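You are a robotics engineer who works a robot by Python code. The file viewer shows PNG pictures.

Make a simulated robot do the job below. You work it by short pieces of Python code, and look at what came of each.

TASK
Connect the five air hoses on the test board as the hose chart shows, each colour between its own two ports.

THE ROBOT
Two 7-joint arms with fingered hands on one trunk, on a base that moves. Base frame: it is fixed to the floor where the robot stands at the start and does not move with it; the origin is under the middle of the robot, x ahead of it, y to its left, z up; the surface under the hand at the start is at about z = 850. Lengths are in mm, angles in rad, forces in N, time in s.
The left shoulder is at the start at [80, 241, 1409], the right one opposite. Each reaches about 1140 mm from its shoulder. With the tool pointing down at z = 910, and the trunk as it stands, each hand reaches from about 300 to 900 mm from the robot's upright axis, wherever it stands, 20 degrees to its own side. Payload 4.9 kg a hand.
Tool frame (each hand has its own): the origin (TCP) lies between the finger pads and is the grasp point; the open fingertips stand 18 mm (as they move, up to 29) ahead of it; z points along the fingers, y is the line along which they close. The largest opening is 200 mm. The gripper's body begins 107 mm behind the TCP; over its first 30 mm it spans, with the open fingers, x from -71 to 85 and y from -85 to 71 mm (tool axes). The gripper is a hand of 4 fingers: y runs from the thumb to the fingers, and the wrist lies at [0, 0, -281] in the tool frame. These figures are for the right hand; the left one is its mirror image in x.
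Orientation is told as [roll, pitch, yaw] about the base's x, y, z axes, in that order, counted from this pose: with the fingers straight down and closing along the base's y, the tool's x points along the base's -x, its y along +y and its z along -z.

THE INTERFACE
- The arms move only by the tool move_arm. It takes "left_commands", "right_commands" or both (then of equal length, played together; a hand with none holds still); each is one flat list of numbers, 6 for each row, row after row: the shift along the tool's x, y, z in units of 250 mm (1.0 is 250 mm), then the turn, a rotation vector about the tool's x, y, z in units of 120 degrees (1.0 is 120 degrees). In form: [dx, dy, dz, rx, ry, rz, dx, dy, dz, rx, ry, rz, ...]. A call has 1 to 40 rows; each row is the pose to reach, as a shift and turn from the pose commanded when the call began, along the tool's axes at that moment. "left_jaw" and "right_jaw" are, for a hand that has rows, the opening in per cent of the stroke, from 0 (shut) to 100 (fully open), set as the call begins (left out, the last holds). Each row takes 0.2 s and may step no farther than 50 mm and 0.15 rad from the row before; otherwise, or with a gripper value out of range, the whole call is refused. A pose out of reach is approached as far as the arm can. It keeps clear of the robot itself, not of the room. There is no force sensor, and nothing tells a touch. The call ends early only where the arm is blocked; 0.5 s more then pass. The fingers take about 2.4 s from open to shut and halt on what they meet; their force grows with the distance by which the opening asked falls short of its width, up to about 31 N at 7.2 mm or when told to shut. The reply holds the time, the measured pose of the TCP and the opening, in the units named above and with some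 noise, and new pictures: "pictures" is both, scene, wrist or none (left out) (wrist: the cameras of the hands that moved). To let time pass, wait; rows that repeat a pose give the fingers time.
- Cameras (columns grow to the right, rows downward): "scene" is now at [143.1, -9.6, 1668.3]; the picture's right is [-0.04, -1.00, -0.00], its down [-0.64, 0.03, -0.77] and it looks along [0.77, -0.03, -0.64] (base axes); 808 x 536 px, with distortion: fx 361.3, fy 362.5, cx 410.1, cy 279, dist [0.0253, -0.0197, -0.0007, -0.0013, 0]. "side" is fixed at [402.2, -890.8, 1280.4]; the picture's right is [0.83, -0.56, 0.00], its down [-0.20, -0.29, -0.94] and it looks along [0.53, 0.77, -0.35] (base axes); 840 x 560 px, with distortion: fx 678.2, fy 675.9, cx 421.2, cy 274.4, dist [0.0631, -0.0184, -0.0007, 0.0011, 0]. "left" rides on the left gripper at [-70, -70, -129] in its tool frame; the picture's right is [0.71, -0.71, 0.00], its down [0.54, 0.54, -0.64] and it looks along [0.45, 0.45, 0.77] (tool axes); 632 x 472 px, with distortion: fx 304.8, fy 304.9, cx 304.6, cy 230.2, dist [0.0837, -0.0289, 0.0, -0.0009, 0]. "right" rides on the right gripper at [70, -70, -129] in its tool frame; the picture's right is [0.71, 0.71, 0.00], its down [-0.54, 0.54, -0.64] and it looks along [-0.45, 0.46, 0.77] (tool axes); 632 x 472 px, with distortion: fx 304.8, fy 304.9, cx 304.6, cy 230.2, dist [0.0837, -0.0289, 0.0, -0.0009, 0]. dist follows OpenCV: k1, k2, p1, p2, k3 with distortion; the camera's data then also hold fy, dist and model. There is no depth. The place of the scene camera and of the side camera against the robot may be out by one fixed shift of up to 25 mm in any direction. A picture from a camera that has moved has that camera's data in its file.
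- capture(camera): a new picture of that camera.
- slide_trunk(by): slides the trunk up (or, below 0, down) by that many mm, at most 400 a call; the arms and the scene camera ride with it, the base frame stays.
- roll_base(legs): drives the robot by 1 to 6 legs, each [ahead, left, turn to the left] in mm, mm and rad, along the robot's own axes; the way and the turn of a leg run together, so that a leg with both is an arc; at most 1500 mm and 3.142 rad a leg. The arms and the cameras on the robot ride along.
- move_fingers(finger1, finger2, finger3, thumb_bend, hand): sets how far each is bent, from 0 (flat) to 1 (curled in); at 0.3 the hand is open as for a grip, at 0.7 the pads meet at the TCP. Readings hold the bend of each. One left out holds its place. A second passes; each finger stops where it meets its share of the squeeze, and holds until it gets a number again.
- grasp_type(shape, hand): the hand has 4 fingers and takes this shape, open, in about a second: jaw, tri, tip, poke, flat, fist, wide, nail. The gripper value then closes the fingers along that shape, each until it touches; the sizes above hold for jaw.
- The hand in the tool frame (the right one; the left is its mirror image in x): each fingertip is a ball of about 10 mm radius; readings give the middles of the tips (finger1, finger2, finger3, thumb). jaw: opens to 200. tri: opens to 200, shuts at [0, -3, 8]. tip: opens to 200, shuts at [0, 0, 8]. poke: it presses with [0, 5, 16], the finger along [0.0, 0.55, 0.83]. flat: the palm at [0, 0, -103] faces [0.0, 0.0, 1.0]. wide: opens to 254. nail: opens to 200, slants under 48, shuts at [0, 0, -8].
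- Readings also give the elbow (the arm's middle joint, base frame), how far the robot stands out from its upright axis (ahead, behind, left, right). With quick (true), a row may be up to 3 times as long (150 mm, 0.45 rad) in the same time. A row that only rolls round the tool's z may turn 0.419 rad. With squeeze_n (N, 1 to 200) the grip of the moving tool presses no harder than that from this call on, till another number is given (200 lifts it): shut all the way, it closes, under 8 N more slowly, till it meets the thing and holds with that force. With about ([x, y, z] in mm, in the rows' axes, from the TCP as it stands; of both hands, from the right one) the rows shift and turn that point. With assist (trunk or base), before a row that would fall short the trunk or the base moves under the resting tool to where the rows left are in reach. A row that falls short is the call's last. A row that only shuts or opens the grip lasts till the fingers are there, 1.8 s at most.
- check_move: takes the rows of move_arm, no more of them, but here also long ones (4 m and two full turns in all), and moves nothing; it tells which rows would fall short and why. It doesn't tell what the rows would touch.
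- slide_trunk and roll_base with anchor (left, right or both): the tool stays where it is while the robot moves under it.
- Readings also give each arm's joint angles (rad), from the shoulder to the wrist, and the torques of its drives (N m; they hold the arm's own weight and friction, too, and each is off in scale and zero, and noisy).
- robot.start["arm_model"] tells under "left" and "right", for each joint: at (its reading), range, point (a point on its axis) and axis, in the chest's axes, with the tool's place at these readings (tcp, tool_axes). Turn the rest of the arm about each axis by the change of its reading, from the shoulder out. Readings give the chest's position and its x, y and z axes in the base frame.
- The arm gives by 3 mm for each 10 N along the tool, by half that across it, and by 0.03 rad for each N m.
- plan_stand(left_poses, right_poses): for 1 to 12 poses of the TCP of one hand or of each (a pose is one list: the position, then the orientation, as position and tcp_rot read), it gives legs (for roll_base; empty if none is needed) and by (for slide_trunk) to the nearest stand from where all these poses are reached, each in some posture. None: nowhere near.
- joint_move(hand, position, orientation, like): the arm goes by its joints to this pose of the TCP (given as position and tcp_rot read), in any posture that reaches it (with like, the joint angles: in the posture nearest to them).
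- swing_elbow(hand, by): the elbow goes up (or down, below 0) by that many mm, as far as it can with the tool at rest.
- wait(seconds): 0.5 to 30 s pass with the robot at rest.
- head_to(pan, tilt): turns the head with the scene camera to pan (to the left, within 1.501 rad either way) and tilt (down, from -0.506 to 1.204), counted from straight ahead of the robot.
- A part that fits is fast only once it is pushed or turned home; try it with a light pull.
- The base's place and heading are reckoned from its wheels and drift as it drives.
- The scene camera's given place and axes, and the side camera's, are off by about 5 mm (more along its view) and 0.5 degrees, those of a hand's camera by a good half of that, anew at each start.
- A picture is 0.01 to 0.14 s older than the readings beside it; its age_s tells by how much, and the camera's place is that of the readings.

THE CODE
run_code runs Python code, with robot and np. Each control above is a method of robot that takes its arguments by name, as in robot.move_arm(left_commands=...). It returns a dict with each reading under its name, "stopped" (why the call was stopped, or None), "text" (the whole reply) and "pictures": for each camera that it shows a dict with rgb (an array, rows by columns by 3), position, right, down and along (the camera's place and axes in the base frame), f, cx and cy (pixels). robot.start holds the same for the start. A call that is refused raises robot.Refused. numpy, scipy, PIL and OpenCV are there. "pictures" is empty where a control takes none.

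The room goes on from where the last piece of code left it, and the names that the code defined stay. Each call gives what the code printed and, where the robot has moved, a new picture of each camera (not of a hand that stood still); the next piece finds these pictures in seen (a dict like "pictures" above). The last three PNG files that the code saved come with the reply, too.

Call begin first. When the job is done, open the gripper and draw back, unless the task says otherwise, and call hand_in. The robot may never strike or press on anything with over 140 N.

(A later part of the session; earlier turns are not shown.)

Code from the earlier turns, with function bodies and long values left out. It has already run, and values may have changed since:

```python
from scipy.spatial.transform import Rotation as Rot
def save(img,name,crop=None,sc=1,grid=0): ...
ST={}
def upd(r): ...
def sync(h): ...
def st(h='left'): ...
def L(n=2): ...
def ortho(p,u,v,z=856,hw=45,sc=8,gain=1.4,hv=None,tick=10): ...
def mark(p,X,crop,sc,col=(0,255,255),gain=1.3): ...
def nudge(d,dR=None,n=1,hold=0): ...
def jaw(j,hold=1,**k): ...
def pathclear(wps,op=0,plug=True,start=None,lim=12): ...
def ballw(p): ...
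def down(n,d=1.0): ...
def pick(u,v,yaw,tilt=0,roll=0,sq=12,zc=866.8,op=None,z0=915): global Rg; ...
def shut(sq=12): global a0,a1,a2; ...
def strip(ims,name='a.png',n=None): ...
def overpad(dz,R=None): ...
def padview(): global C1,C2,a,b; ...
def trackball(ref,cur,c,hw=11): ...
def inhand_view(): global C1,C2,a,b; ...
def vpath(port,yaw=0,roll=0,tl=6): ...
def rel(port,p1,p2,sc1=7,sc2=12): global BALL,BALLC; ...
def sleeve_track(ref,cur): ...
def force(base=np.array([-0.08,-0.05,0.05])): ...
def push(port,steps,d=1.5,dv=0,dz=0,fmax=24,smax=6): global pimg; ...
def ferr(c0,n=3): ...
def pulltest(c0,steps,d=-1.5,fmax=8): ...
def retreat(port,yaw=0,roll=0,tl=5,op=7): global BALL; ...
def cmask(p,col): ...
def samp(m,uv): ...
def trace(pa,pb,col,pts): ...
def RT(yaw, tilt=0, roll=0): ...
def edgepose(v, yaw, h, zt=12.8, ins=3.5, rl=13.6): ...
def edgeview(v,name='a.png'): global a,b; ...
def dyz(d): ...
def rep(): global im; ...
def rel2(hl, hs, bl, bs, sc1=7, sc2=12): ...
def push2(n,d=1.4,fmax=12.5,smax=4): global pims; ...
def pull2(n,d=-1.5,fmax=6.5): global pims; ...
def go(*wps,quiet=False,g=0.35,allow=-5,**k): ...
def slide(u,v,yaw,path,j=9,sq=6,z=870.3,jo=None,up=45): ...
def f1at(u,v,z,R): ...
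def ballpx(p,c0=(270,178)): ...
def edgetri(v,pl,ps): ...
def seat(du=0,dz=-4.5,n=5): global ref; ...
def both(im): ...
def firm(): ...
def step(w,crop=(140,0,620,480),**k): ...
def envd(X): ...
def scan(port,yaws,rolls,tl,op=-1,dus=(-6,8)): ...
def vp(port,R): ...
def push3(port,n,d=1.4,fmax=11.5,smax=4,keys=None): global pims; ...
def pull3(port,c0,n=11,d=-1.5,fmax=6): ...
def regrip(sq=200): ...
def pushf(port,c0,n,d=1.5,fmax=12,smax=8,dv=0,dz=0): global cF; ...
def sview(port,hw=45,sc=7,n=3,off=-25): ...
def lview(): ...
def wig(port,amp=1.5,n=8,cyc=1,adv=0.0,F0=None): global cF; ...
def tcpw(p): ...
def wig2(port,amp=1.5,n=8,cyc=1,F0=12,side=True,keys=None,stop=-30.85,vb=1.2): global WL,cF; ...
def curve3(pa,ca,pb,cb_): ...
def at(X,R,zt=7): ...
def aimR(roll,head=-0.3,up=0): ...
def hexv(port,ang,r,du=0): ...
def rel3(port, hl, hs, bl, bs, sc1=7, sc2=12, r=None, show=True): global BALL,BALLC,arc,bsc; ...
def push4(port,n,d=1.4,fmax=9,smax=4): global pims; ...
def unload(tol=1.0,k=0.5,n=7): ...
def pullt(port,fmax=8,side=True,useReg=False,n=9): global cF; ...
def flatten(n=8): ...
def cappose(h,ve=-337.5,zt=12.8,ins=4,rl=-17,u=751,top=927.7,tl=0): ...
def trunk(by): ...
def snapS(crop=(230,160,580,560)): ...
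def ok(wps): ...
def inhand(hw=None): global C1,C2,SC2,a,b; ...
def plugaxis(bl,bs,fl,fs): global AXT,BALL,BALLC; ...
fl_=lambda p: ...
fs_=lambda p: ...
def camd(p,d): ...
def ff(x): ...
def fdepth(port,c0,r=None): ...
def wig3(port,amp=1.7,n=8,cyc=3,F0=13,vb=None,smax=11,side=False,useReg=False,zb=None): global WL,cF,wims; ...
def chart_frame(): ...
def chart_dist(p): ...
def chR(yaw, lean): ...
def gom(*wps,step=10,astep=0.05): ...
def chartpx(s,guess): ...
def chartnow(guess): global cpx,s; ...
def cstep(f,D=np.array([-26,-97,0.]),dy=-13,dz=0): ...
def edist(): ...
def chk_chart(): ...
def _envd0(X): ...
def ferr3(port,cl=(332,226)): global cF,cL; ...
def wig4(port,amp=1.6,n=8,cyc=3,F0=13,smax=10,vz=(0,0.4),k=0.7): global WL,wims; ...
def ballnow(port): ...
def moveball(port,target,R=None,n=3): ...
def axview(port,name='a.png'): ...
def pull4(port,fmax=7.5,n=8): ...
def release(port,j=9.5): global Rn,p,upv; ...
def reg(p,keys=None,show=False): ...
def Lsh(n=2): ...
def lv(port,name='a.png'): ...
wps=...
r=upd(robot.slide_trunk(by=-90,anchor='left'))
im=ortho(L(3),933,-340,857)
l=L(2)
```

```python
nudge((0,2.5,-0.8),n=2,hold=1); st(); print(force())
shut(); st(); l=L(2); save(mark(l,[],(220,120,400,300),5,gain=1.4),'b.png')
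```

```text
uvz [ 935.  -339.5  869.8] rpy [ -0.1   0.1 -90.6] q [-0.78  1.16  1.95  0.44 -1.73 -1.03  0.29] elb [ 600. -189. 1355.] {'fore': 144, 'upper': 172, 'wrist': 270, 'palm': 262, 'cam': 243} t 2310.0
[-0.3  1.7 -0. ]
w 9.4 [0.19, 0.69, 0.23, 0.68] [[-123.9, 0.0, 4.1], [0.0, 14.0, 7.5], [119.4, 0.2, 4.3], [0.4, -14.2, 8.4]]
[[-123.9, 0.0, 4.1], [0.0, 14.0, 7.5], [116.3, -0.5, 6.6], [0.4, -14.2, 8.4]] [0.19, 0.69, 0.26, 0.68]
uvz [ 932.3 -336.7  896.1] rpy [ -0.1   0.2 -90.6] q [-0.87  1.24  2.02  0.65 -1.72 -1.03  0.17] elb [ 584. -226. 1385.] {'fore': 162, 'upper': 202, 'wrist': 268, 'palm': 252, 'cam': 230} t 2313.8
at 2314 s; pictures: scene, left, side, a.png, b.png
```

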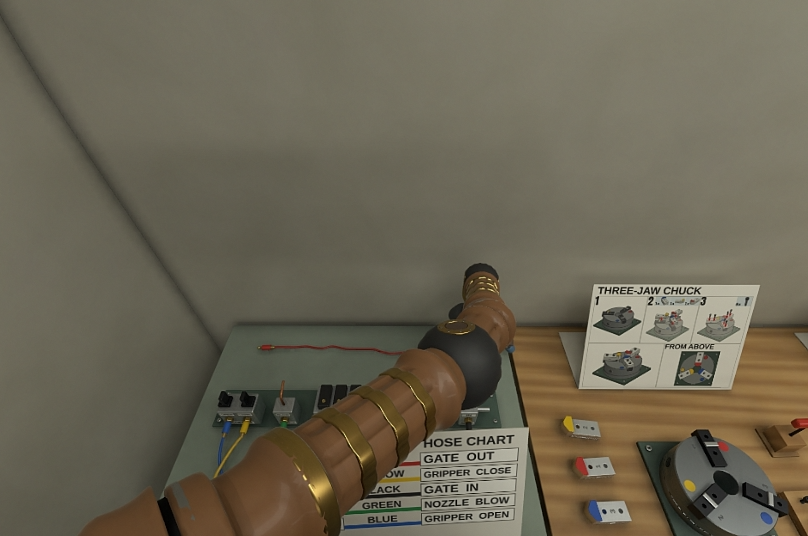

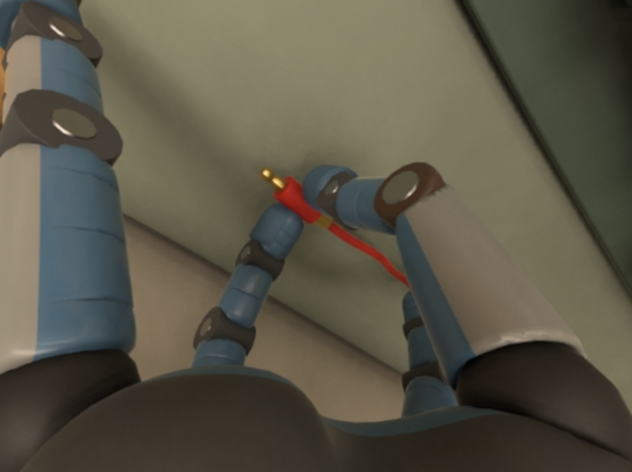

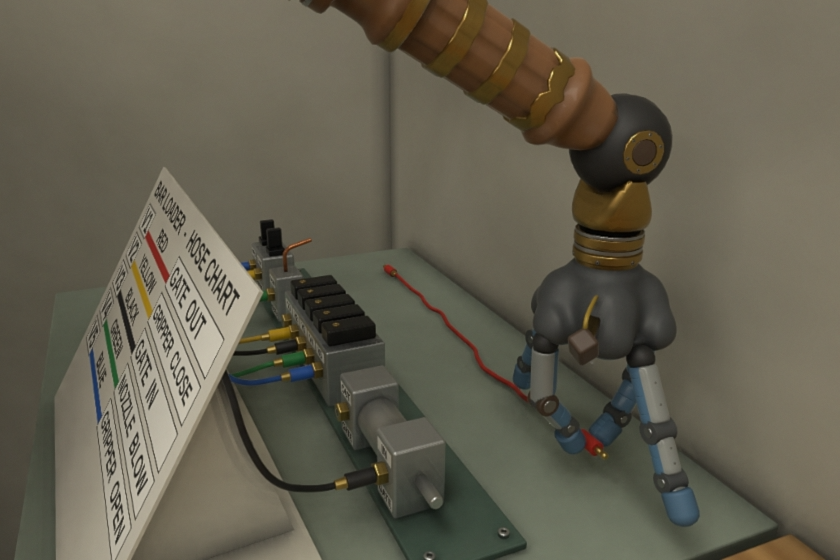

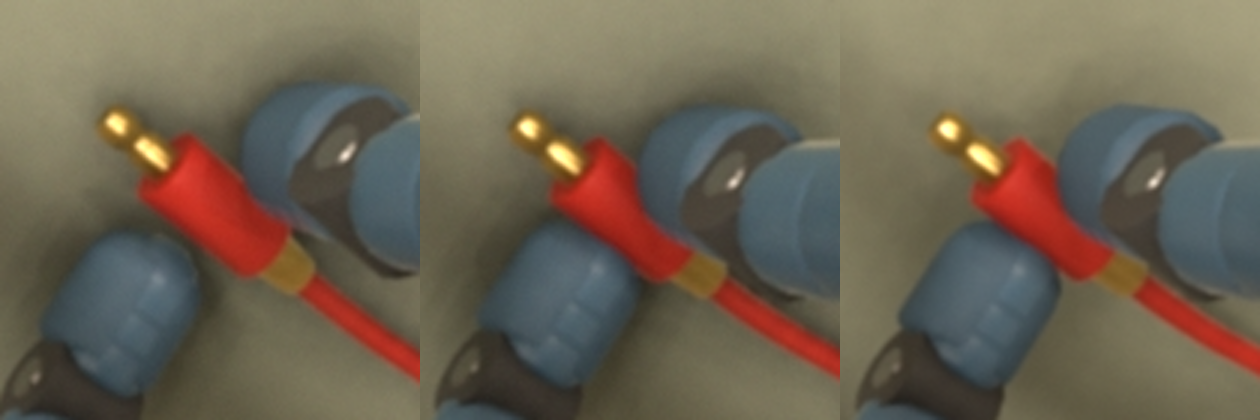

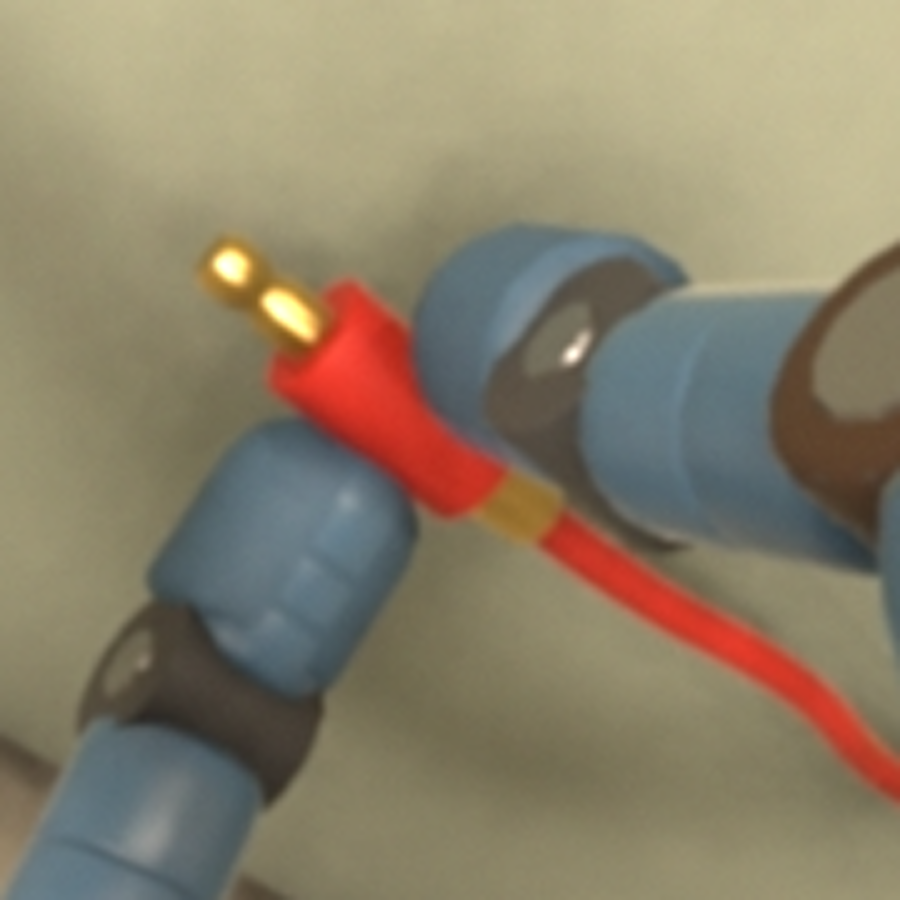

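```python
ref=L(2); cb=(266.4,174.4); cf=(324.4,221.4); flatten(); print(both(L(2)))
w1=edgepose(-255,-90,16,rl=17); w2=edgepose(-255,-90,4,rl=17)
pathclear([((880,-300,905),RT(-90,0,8)),w1,w2])
```

```text
[0.0, 0.69, 0.02, 0.68] [[-140.0, -0.9, -10.2], [0.0, 14.0, 7.5], [139.9, -0.4, -10.3], [0.4, -14.2, 8.4]]
(array([0.05, 0.08]), array([0.57, 0.89]))
[ 880 -300  905] {}
[ 820.5 -255.   893.2] {'pinch-cyl': 11.9}
[ 820.5 -255.   881.2] {'pinch-plate': 5.3, 'pinch-cyl': 7.4, 'plug-plate': 9.4, 'pinch-table': 10.5, 'nip-plate': 12.0}
at 2327 s; pictures: scene, left, side
```

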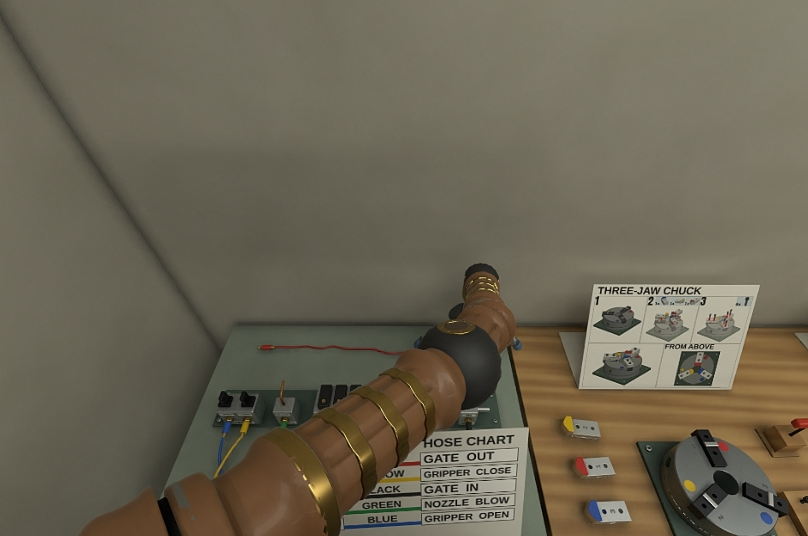

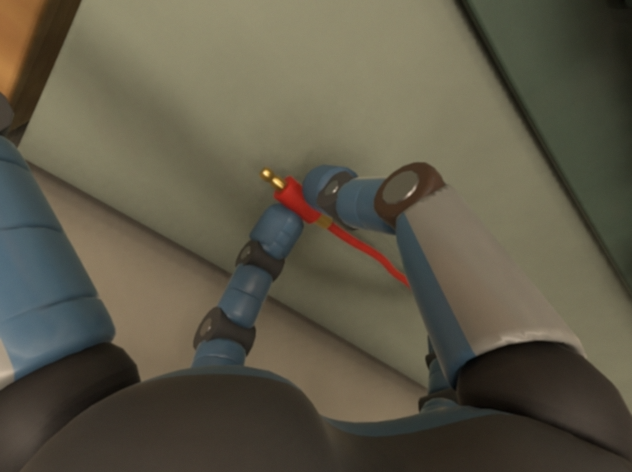

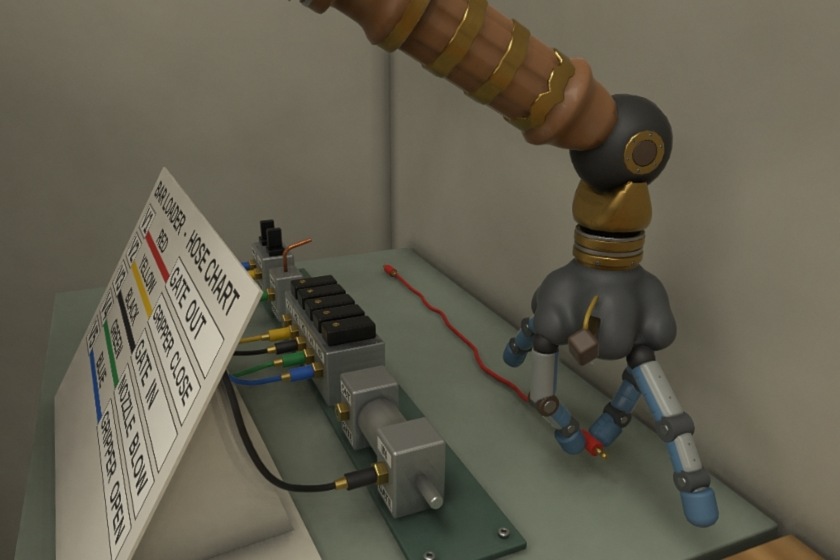

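```python
go(((880,-300,905),RT(-90,0,8)),w1,step=18); print(both(L(2)),edist()); go(w2,step=8); print(both(L(2)),force()); edgeview(-255)
```

```text
uvz [ 820.2 -254.1  893.6] rpy [-16.9  -0.1 -90.1] q [-0.95  1.31  2.17  1.03 -1.69 -1.22 -0.12] elb [ 566. -258. 1410.] {'fore': 155, 'upper': 231, 'wrist': 216, 'palm': 187, 'cam': 162} t 2330.5
(array([-0.2 , -0.69]), array([1.47, 1.96])) 347
uvz [ 821.5 -255.3  881.1] rpy [-17.1   0.2 -90.1] q [-0.93  1.28  2.17  0.98 -1.68 -1.22 -0.1 ] elb [ 567. -247. 1399.] {'fore': 146, 'upper': 219, 'wrist': 220, 'palm': 193, 'cam': 167} t 2331.2
(array([-0.24, -0.79]), array([1.44, 1.91])) [-1.4 -0.1  0.4]
at 2331 s; pictures: scene, left, side, a.png
```

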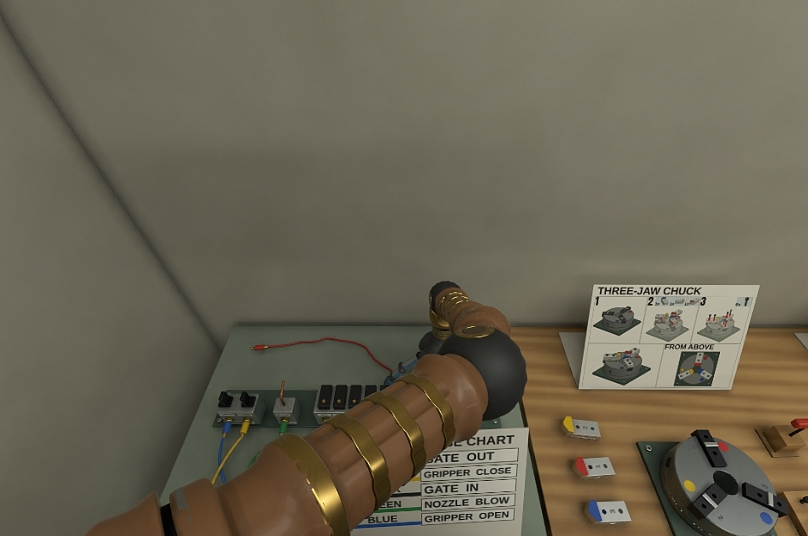

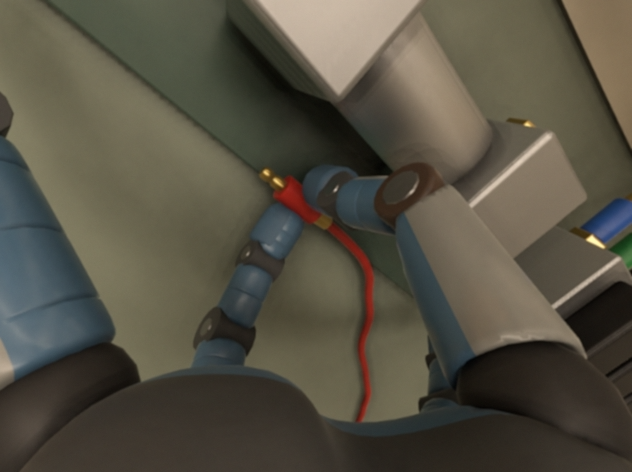

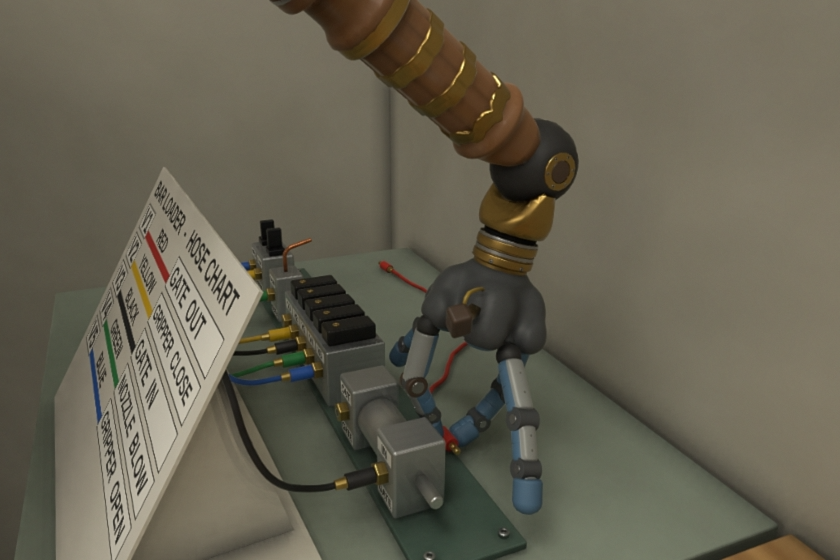

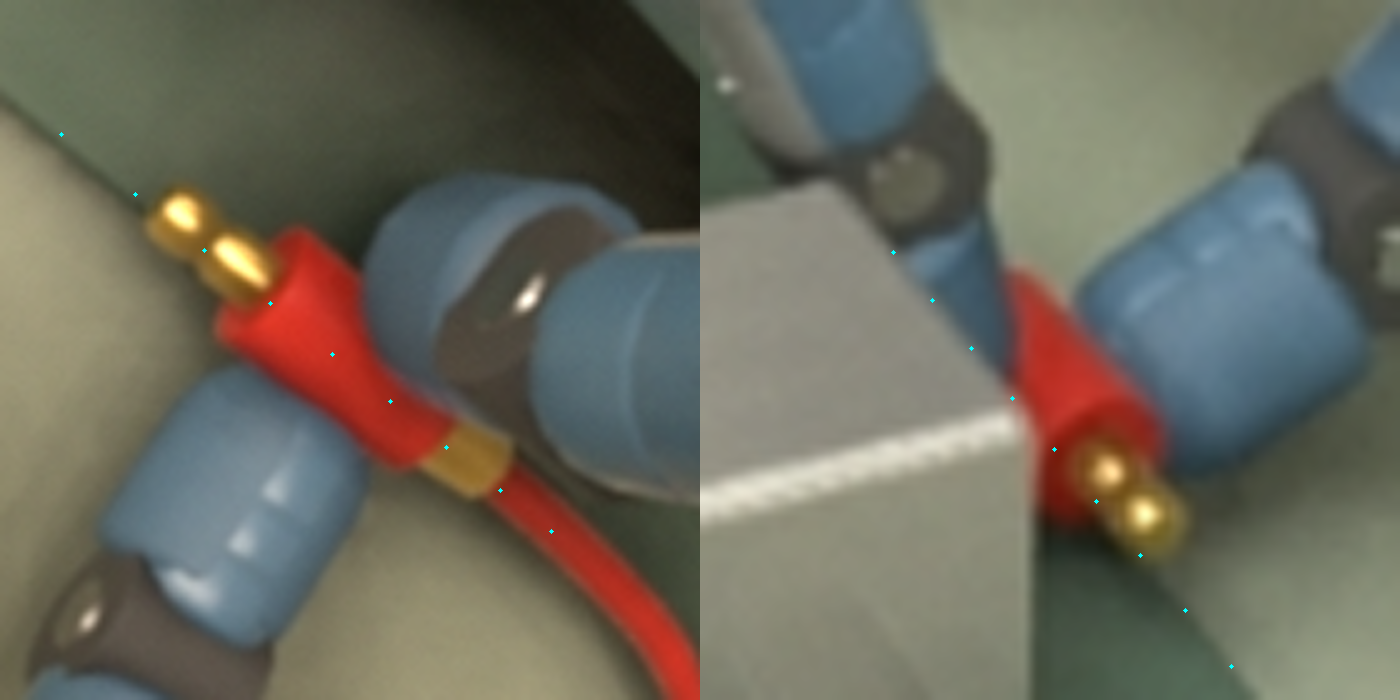

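```python
seat(du=0.8,dz=-4,n=7); edgeview(-255)
```

```text
(array([ 0.07, -0.01]), 1.0) dy,dz [-0.07 -0.07] [-1.9  0.5  0.6] [ 821.9 -254.3  877.8] cmd [ 821.7 -255.1  877.2] [[0.0, 14.0, 7.5], [0.4, -14.2, 8.4]] [-0.66, 36.04, -8.12, -1.83]
(array([ 0.84, -1.89]), 0.99) dy,dz [-0.5   1.37] [-1.8  0.4  0.5] [ 822.4 -255.1  878.3] cmd [ 821.7 -255.1  877.2] [[0.6, 13.4, 9.0], [-0.8, -15.1, 8.9]] [-0.41, 34.15, -7.31, -2.56]
(array([ 0.61, -1.27]), 0.99) dy,dz [-0.38  0.86] [-2.1  0.4  0.6] [ 822.1 -255.3  877.9] cmd [ 821.3 -255.1  875.9] [[0.6, 13.4, 9.0], [-0.8, -15.1, 8.9]] [-0.37, 32.51, -6.37, -2.87]
(array([ 0.91, -0.96]), 1.0) dy,dz [-0.72  0.12] [-1.   0.2  0.3] [ 822.4 -255.3  875.7] cmd [ 820.9 -255.1  874.5] [[0.6, 13.4, 9.0], [-0.8, -15.1, 8.9]] [-1.17, 32.18, -6.79, -3.21]
(array([ 1.38, -0.38]), 0.99) dy,dz [-1.26 -1.17] [-1.2 -0.1  0.4] [ 821.3 -254.9  875.9] cmd [ 820.5 -255.1  873.2] [[0.6, 13.4, 9.0], [-0.1, -15.9, 9.3]] [-0.93, 31.16, -6.33, -3.03]
(array([1.77, 1.5 ]), 0.99) dy,dz [-1.94 -3.99] [ 0.2 -0.2 -0. ] [ 820.5 -255.6  873. ] cmd [ 820.  -255.1  871.8] [[0.6, 13.4, 9.0], [-0.1, -15.9, 9.3]] [-0.21, 32.35, -8.14, -3.05]
(array([2.06, 1.4 ]), 0.99) dy,dz [-2.2  -4.21] [ 0.6  0.4 -0.2] [ 819.8 -256.1  873.3] cmd [ 819.6 -255.1  870.5] [[0.6, 13.4, 9.0], [-0.1, -15.8, 10.1]] [-1.06, 32.56, -7.64, -2.71]
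(array([2.53, 1.97]), 0.99) dy,dz [-2.75 -5.49] [ 0.2  0.5 -0.1] [ 819.8 -256.2  872.8] cmd [ 819.2 -255.1  869.2] [[0.6, 13.4, 9.0], [-0.3, -17.4, 10.7]] [-0.01, 30.77, -6.31, -2.48]
at 2339 s; pictures: scene, left, side, b.png, a.png
```

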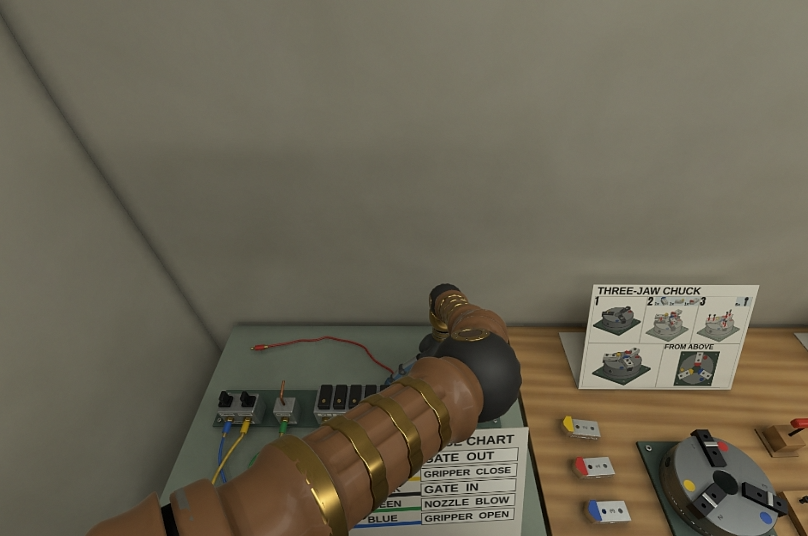

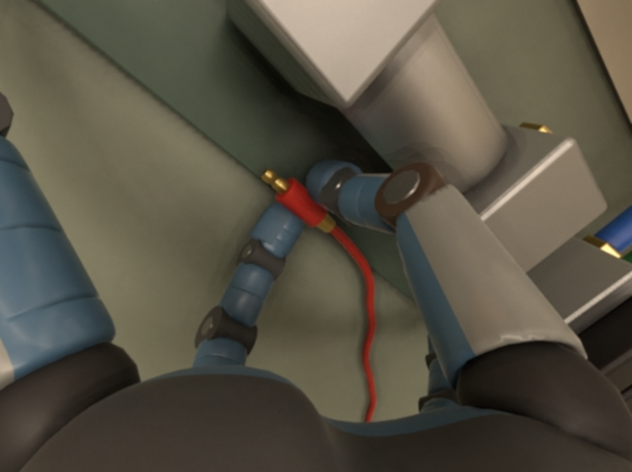

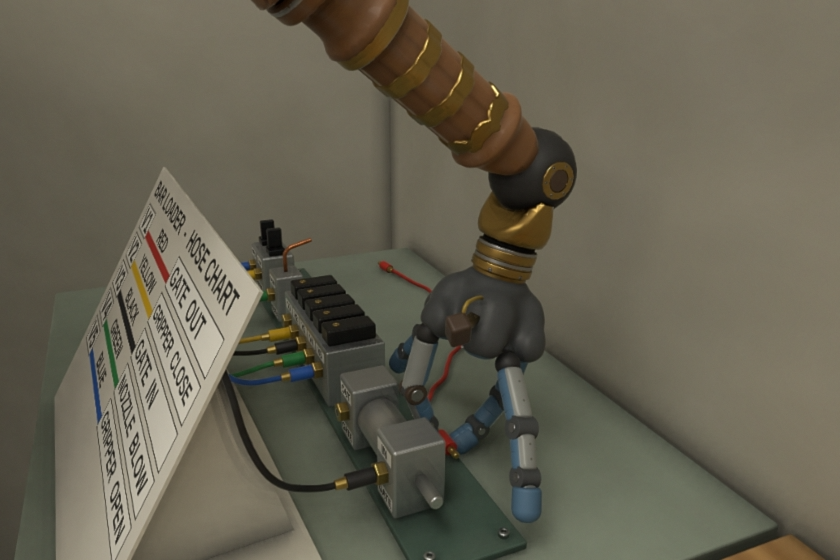

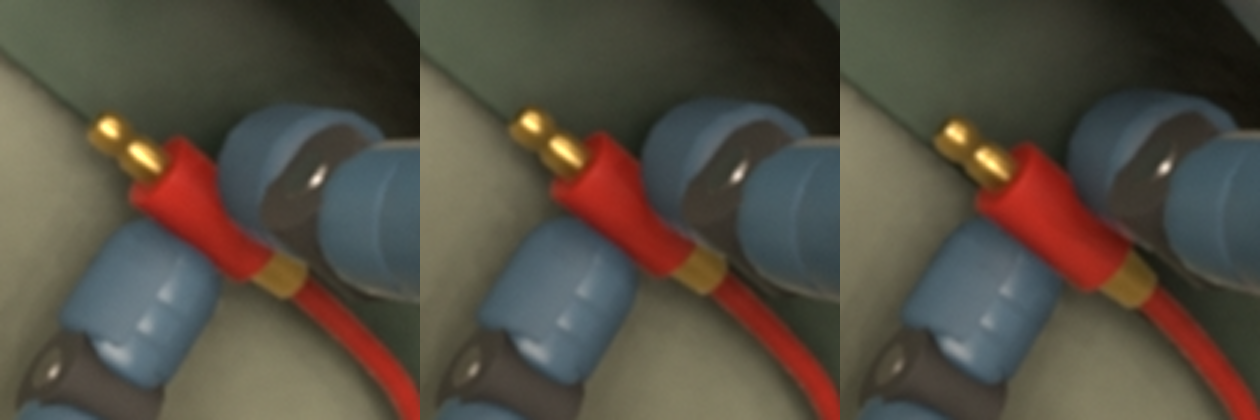

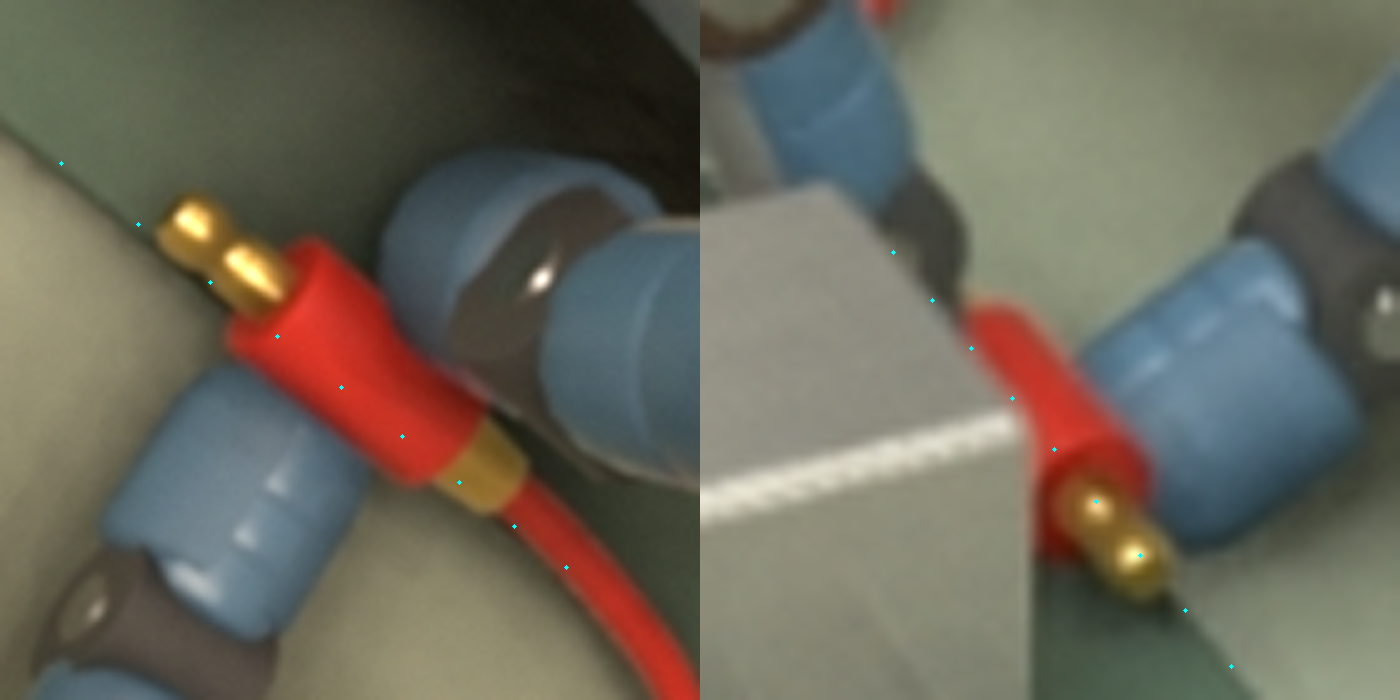

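```python
nudge((0,0,0.7),hold=1); firm(); st(); inhand()
```

```text
w 6.7 [0.17, 0.69, 0.17, 0.68] [[-129.0, -0.2, -1.0], [0.5, 12.5, 8.1], [129.3, 0.2, -0.6], [0.1, -15.2, 9.1]]
(array([-1.93, -4.87]), array([-2.17, -6.68]))
(array([-1.43, -4.28]), array([ -8.26, -17.45]))
[0.05, 0.69, 0.04, 0.68] [[-139.9, -0.5, -9.9], [0.5, 12.5, 8.1], [140.1, -0.2, -9.4], [-0.6, -14.7, 7.8]]
(array([-1.55, -4.36]), array([ -8.68, -18.11]))
uvz [ 827.3 -255.   907.6] rpy [-17.1   0.1 -90.1] q [-0.95  1.32  2.15  1.03 -1.69 -1.24 -0.12] elb [ 568. -257. 1417.] {'fore': 166, 'upper': 237, 'wrist': 220, 'palm': 189, 'cam': 163} t 2348.1
(418, 373, 488, 443) 10.0
at 2348 s; pictures: scene, left, side, a.png
```

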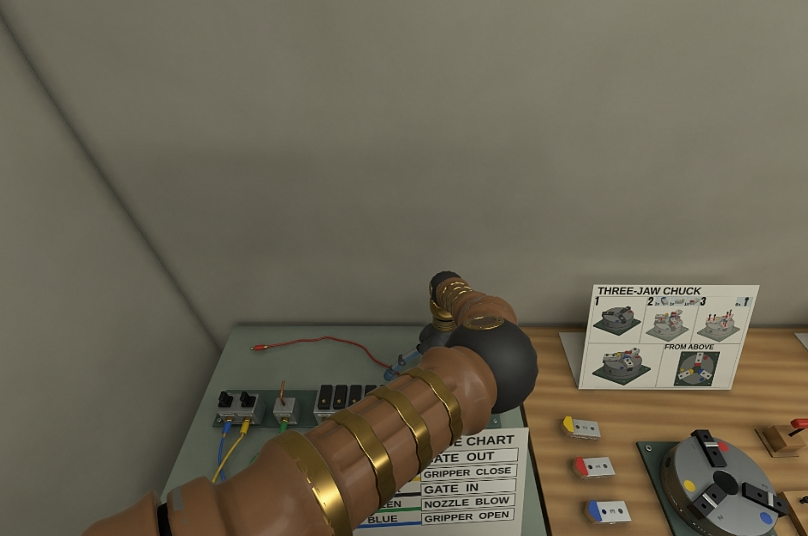

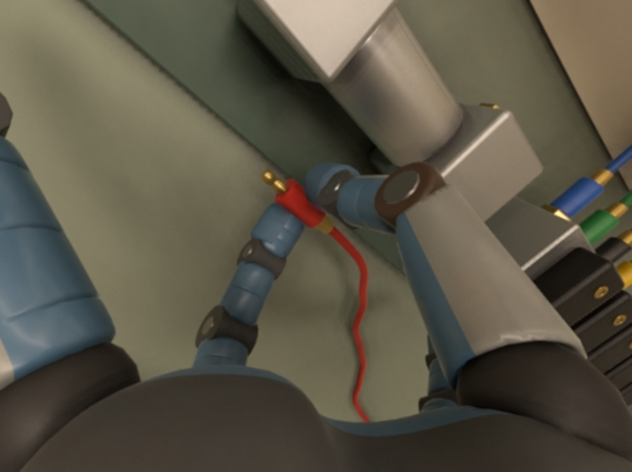

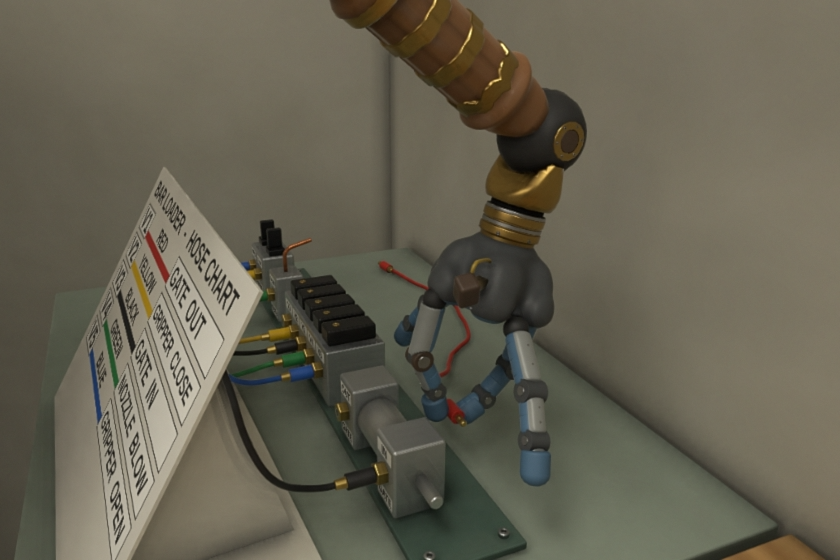

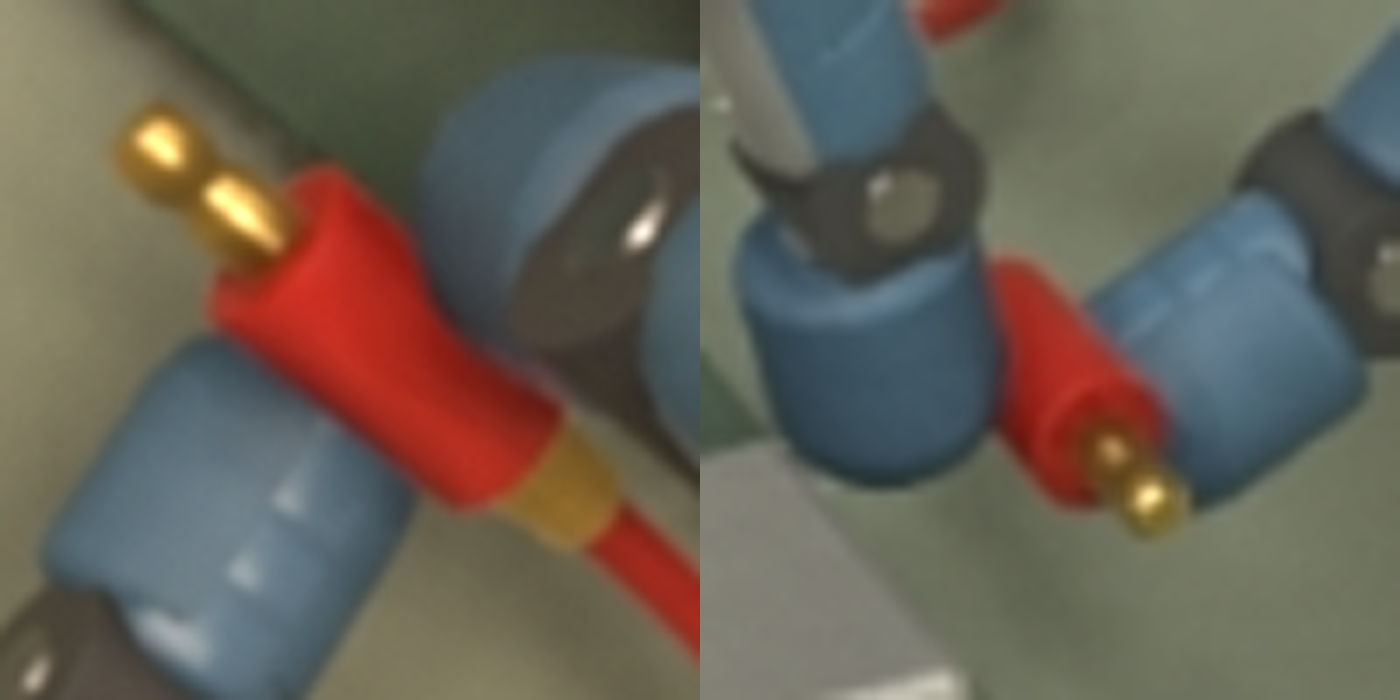

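```python
ref=L(2); cb=(245+163/7,155+150/7); cf=(325.7,225.3)
plugaxis((163,152),(1152,503),(565,492),(1020,300))
```

```text
[-26.12   0.49  10.19] [0.3, 0.3]
[19.37  1.64 10.78] [3.5, 3.5]
len 45.5
pitch(up+) 0.7 yaw(+y) -1.4
at 2348 s; pictures: none, as the robot has not moved
```

```python
R=aimR(0); print(np.degrees(Rot.from_matrix(RT(0,0,0).T@R).as_rotvec()).round(1))
scan('OUT',[0],[-12,-8,-4,0,4,8],0)
wps=[((835,-245,960),RT(-75,0,8)),((825,-225,995),RT(-40,0,0)),((800,-207,995),RT(0,0,0))]
pathclear(wps+vp('OUT',R)); ok(wps+vp('OUT',R))
```

```text
[-0.   0.7 -1.1]
0 -12 {}
0 -8 {}
0 -4 {}
0 0 {}
0 4 {}
0 8 {}
[ 835 -245  960] {'f3-sol': 6.4}
[ 825 -225  995] {}
[ 800 -207  995] {}
[ 735.8 -208.   996.2] {}
[ 720.8 -208.   984.2] {}
[ 706.8 -208.   974.2] {'f3-chart': 7.0}
[ 699.8 -208.   960.2] {'f3-chart': 7.2}
[ 695.8 -208.   944.2] {'nip-cylOUT': 6.3, 'f3-chart': 9.0}
[ 689.8 -208.   933.2] {'nip-cylOUT': 5.6}
[ 685.3 -208.   920.2] {'nip-cylOUT': 10.2}
[ 685.3 -208.   911.2] {}
[ 685.3 -208.   906.2] {}
[[835, -245, 960], [825, -225, 995], [800, -207, 995], [736.0, -208.0, 996.0], [721.0, -208.0, 984.0], [707.0, -208.0, 974.0], [700.0, -208.0, 960.0], [696.0, -208.0, 944.0], [690.0, -208.0, 933.0], [685.0, -208.0, 920.0], [685.0, -208.0, 911.0], [685.0, -208.0, 906.0]] every row is in reach
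at 2348 s; pictures: scene, side
```

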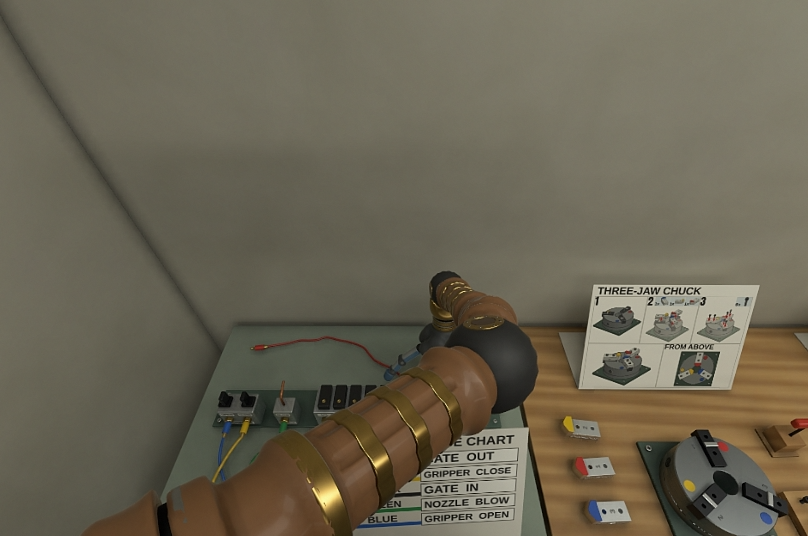

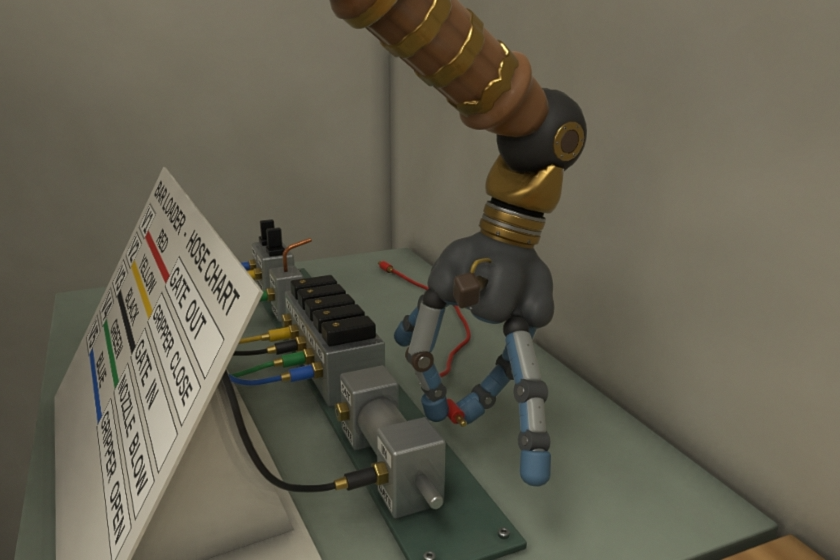

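```python
sims=[]
go(((842,-250,925),RT(-88,0,12)),step=12)
trunk(45); 
step(((835,-240,985),RT(-70,0,5)),crop=(140,100,700,560))
r=upd(robot.slide_trunk(by=50,anchor='left')); sync('left'); print(r['stopped'],ST['chest position'],edist())
step(wps[1],crop=(140,100,700,560)); step(wps[2],crop=(140,100,700,560)); print(edist())
save(np.hstack(sims),'b.png'); inhand()
```

```text
uvz [ 841.4 -250.7  924.4] rpy [-11.7  -0.1 -88. ] q [-1.    1.36  2.14  1.15 -1.64 -1.17 -0.16] elb [ 555. -275. 1436.] {'fore': 176, 'upper': 258, 'wrist': 216, 'palm': 185, 'cam': 161} t 2348.9
trunk 45 [ 842.7 -249.9  969.4] None
(array([-0.2 , -0.36]), array([-1.  , -1.05])) [-0.8  0.1  0.1] {'fore': 208, 'upper': 334, 'wrist': 188, 'palm': 153, 'cam': 154} [ 523. -306. 1506.]
None [179.3, -213.8, 1641.2] 298
(array([-0.25, -0.59]), array([-1.24, -1.47])) [0.4 0.  0. ] {'fore': 205, 'upper': 365, 'wrist': 171, 'palm': 137, 'cam': 188} [ 511. -307. 1535.]
(array([-0.6 , -1.01]), array([-0.75, -0.96])) [-0.8  0.3 -0. ] {'fore': 190, 'upper': 370, 'wrist': 148, 'palm': 113, 'cam': 227} [ 491. -318. 1535.]
251
(376, 284, 446, 354) 10.0
at 2357 s; pictures: scene, right, left, side, b.png, a.png
```

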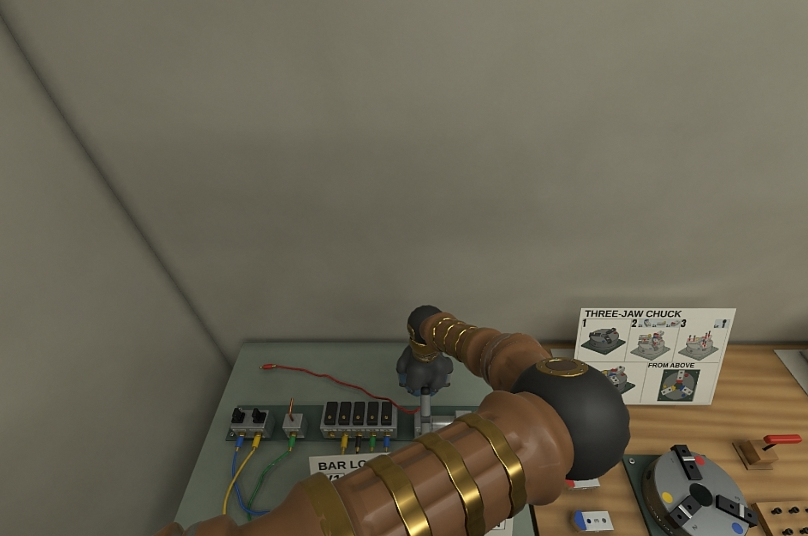

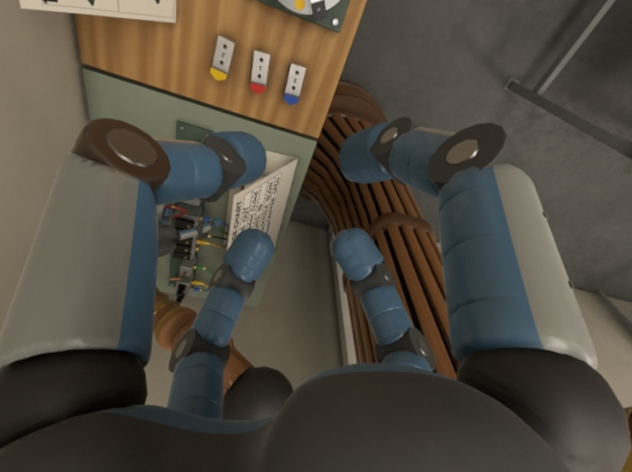

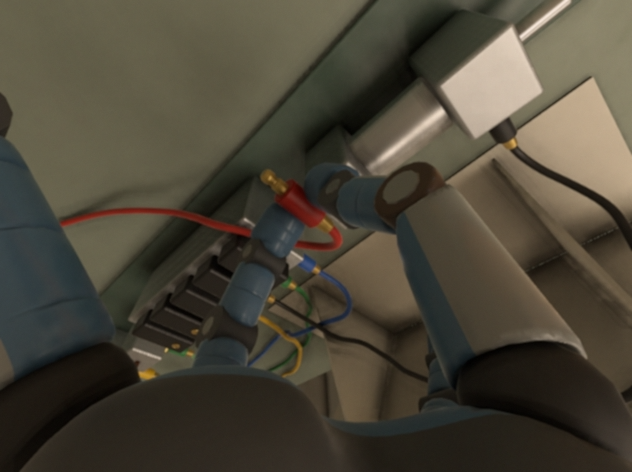

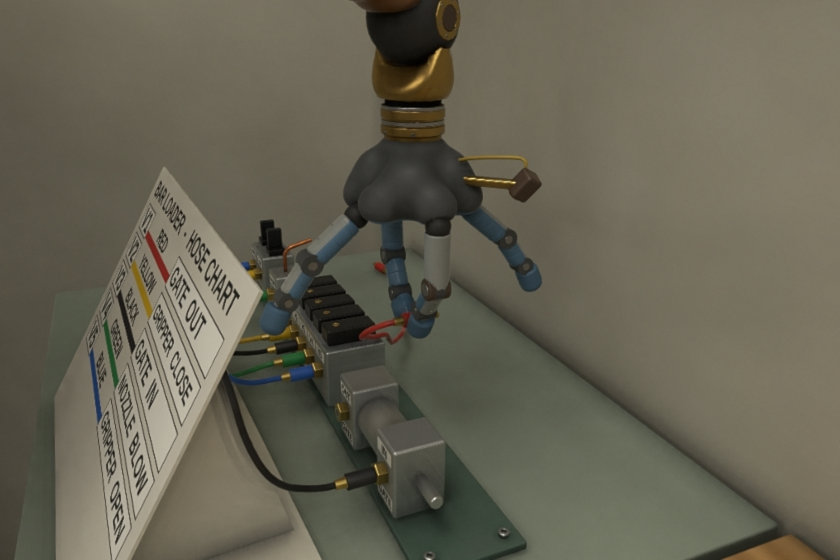

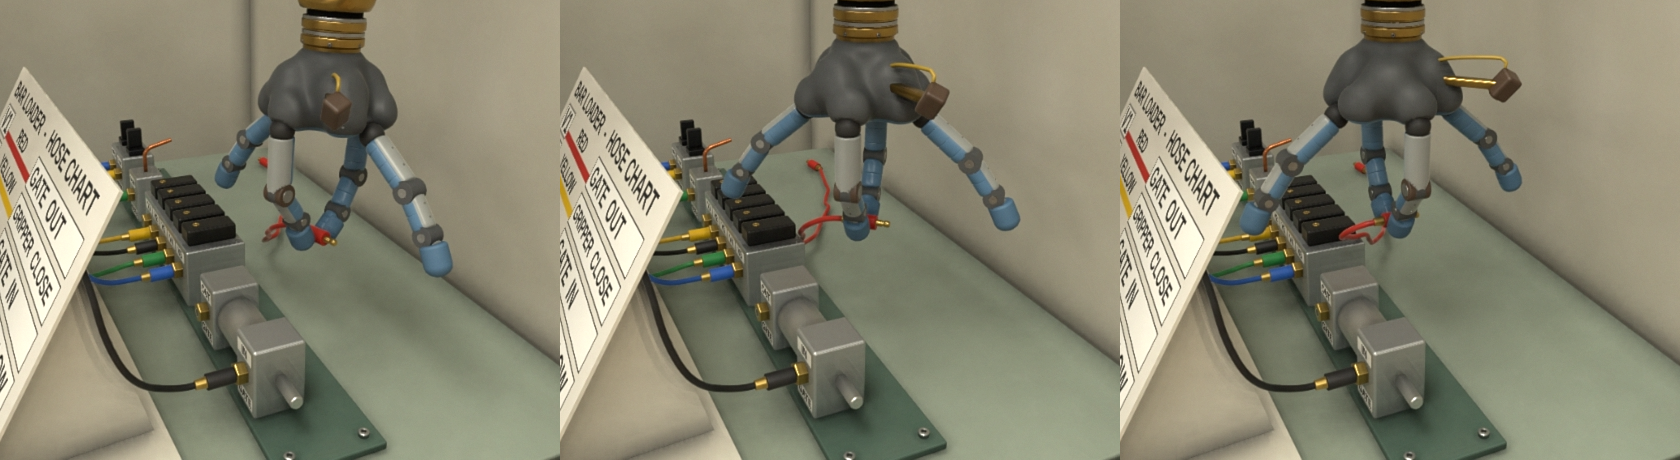

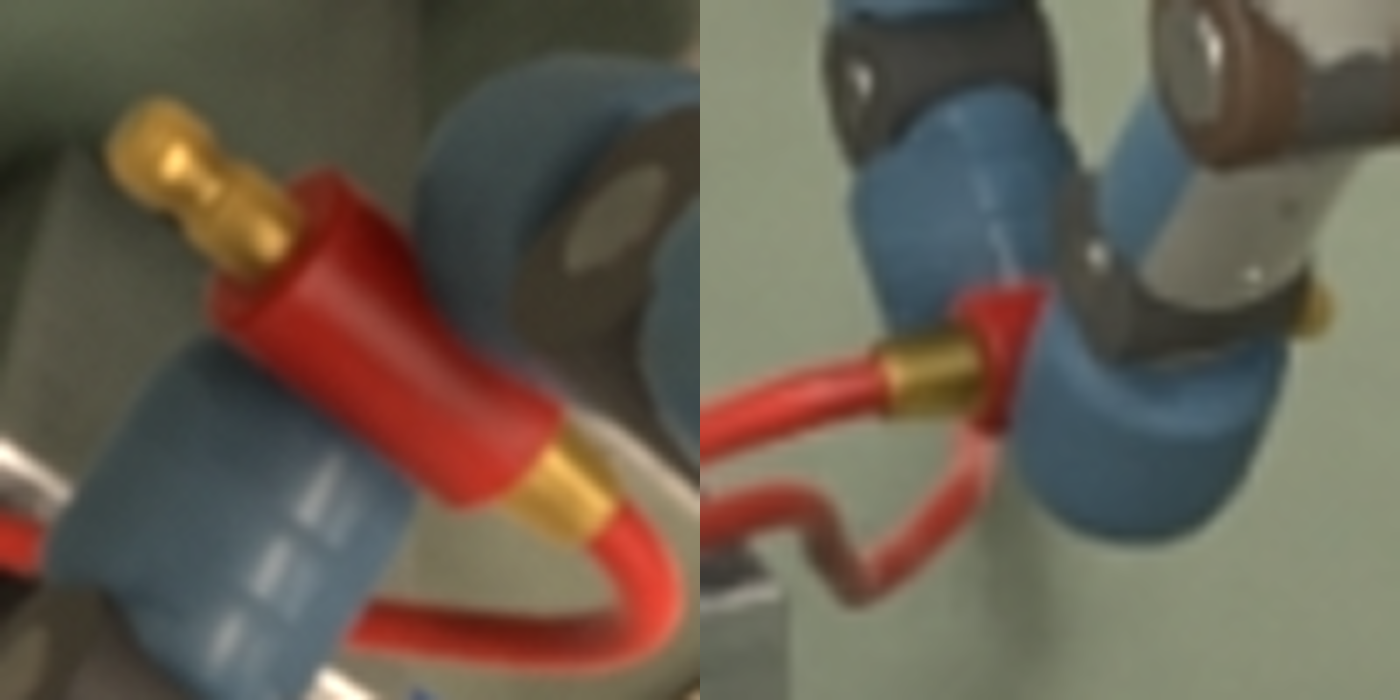

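```python
plugaxis((162,150),(1298,303),(603,522),(888,378))
R=aimR(0); print(np.degrees(Rot.from_matrix(RT(0,0,0).T@R).as_rotvec()).round(1))
ref=L(2); cb=(245+162/7,155+150/7); cf=(245+565/7,155+490/7)
wp=vp('OUT',R); pathclear(wp)
sims=[]
for w in wp[:3]: step(w,crop=(140,100,700,560)); print(edist())
save(np.hstack(sims),'b.png')
```

```text
[-27.27  -1.15   7.07] [0.8, 0.8]
[20.27 -1.34  5.03] [1.7, 1.7]
len 47.6
pitch(up+) -2.5 yaw(+y) 0.2
[ 0.  -2.5  0.5]
[ 734.3 -205.6  991.5] {}
[ 719.3 -205.6  979.5] {}
[ 705.3 -205.6  969.5] {'f3-chart': 10.6}
[ 698.3 -205.6  955.5] {'f3-chart': 10.8}
[ 694.3 -205.6  939.5] {'nip-cylOUT': 6.3}
[ 688.3 -205.6  928.5] {'nip-cylOUT': 5.6}
[ 683.8 -205.6  915.5] {'nip-cylOUT': 10.2}
[ 683.8 -205.6  906.5] {}
[ 683.8 -205.6  901.5] {}
(array([-0.3 , -0.42]), array([-0.57, -1.26])) [-0.4 -0.4 -0. ] {'fore': 140, 'upper': 389, 'wrist': 79, 'palm': 43, 'cam': 156} [ 429. -341. 1532.]
195
(array([-0.26, -0.04]), array([-0.25, -0.8 ])) [-0.8  0.2 -0. ] {'fore': 119, 'upper': 387, 'wrist': 59, 'palm': 27, 'cam': 140} [ 418. -346. 1522.]
191
(array([-0.11,  0.17]), array([ 0.06, -0.5 ])) [-0.6 -0.3 -0. ] {'fore': 102, 'upper': 380, 'wrist': 41, 'palm': 13, 'cam': 124} [ 396. -345. 1501.]
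188
at 2362 s; pictures: scene, left, side, b.png
```

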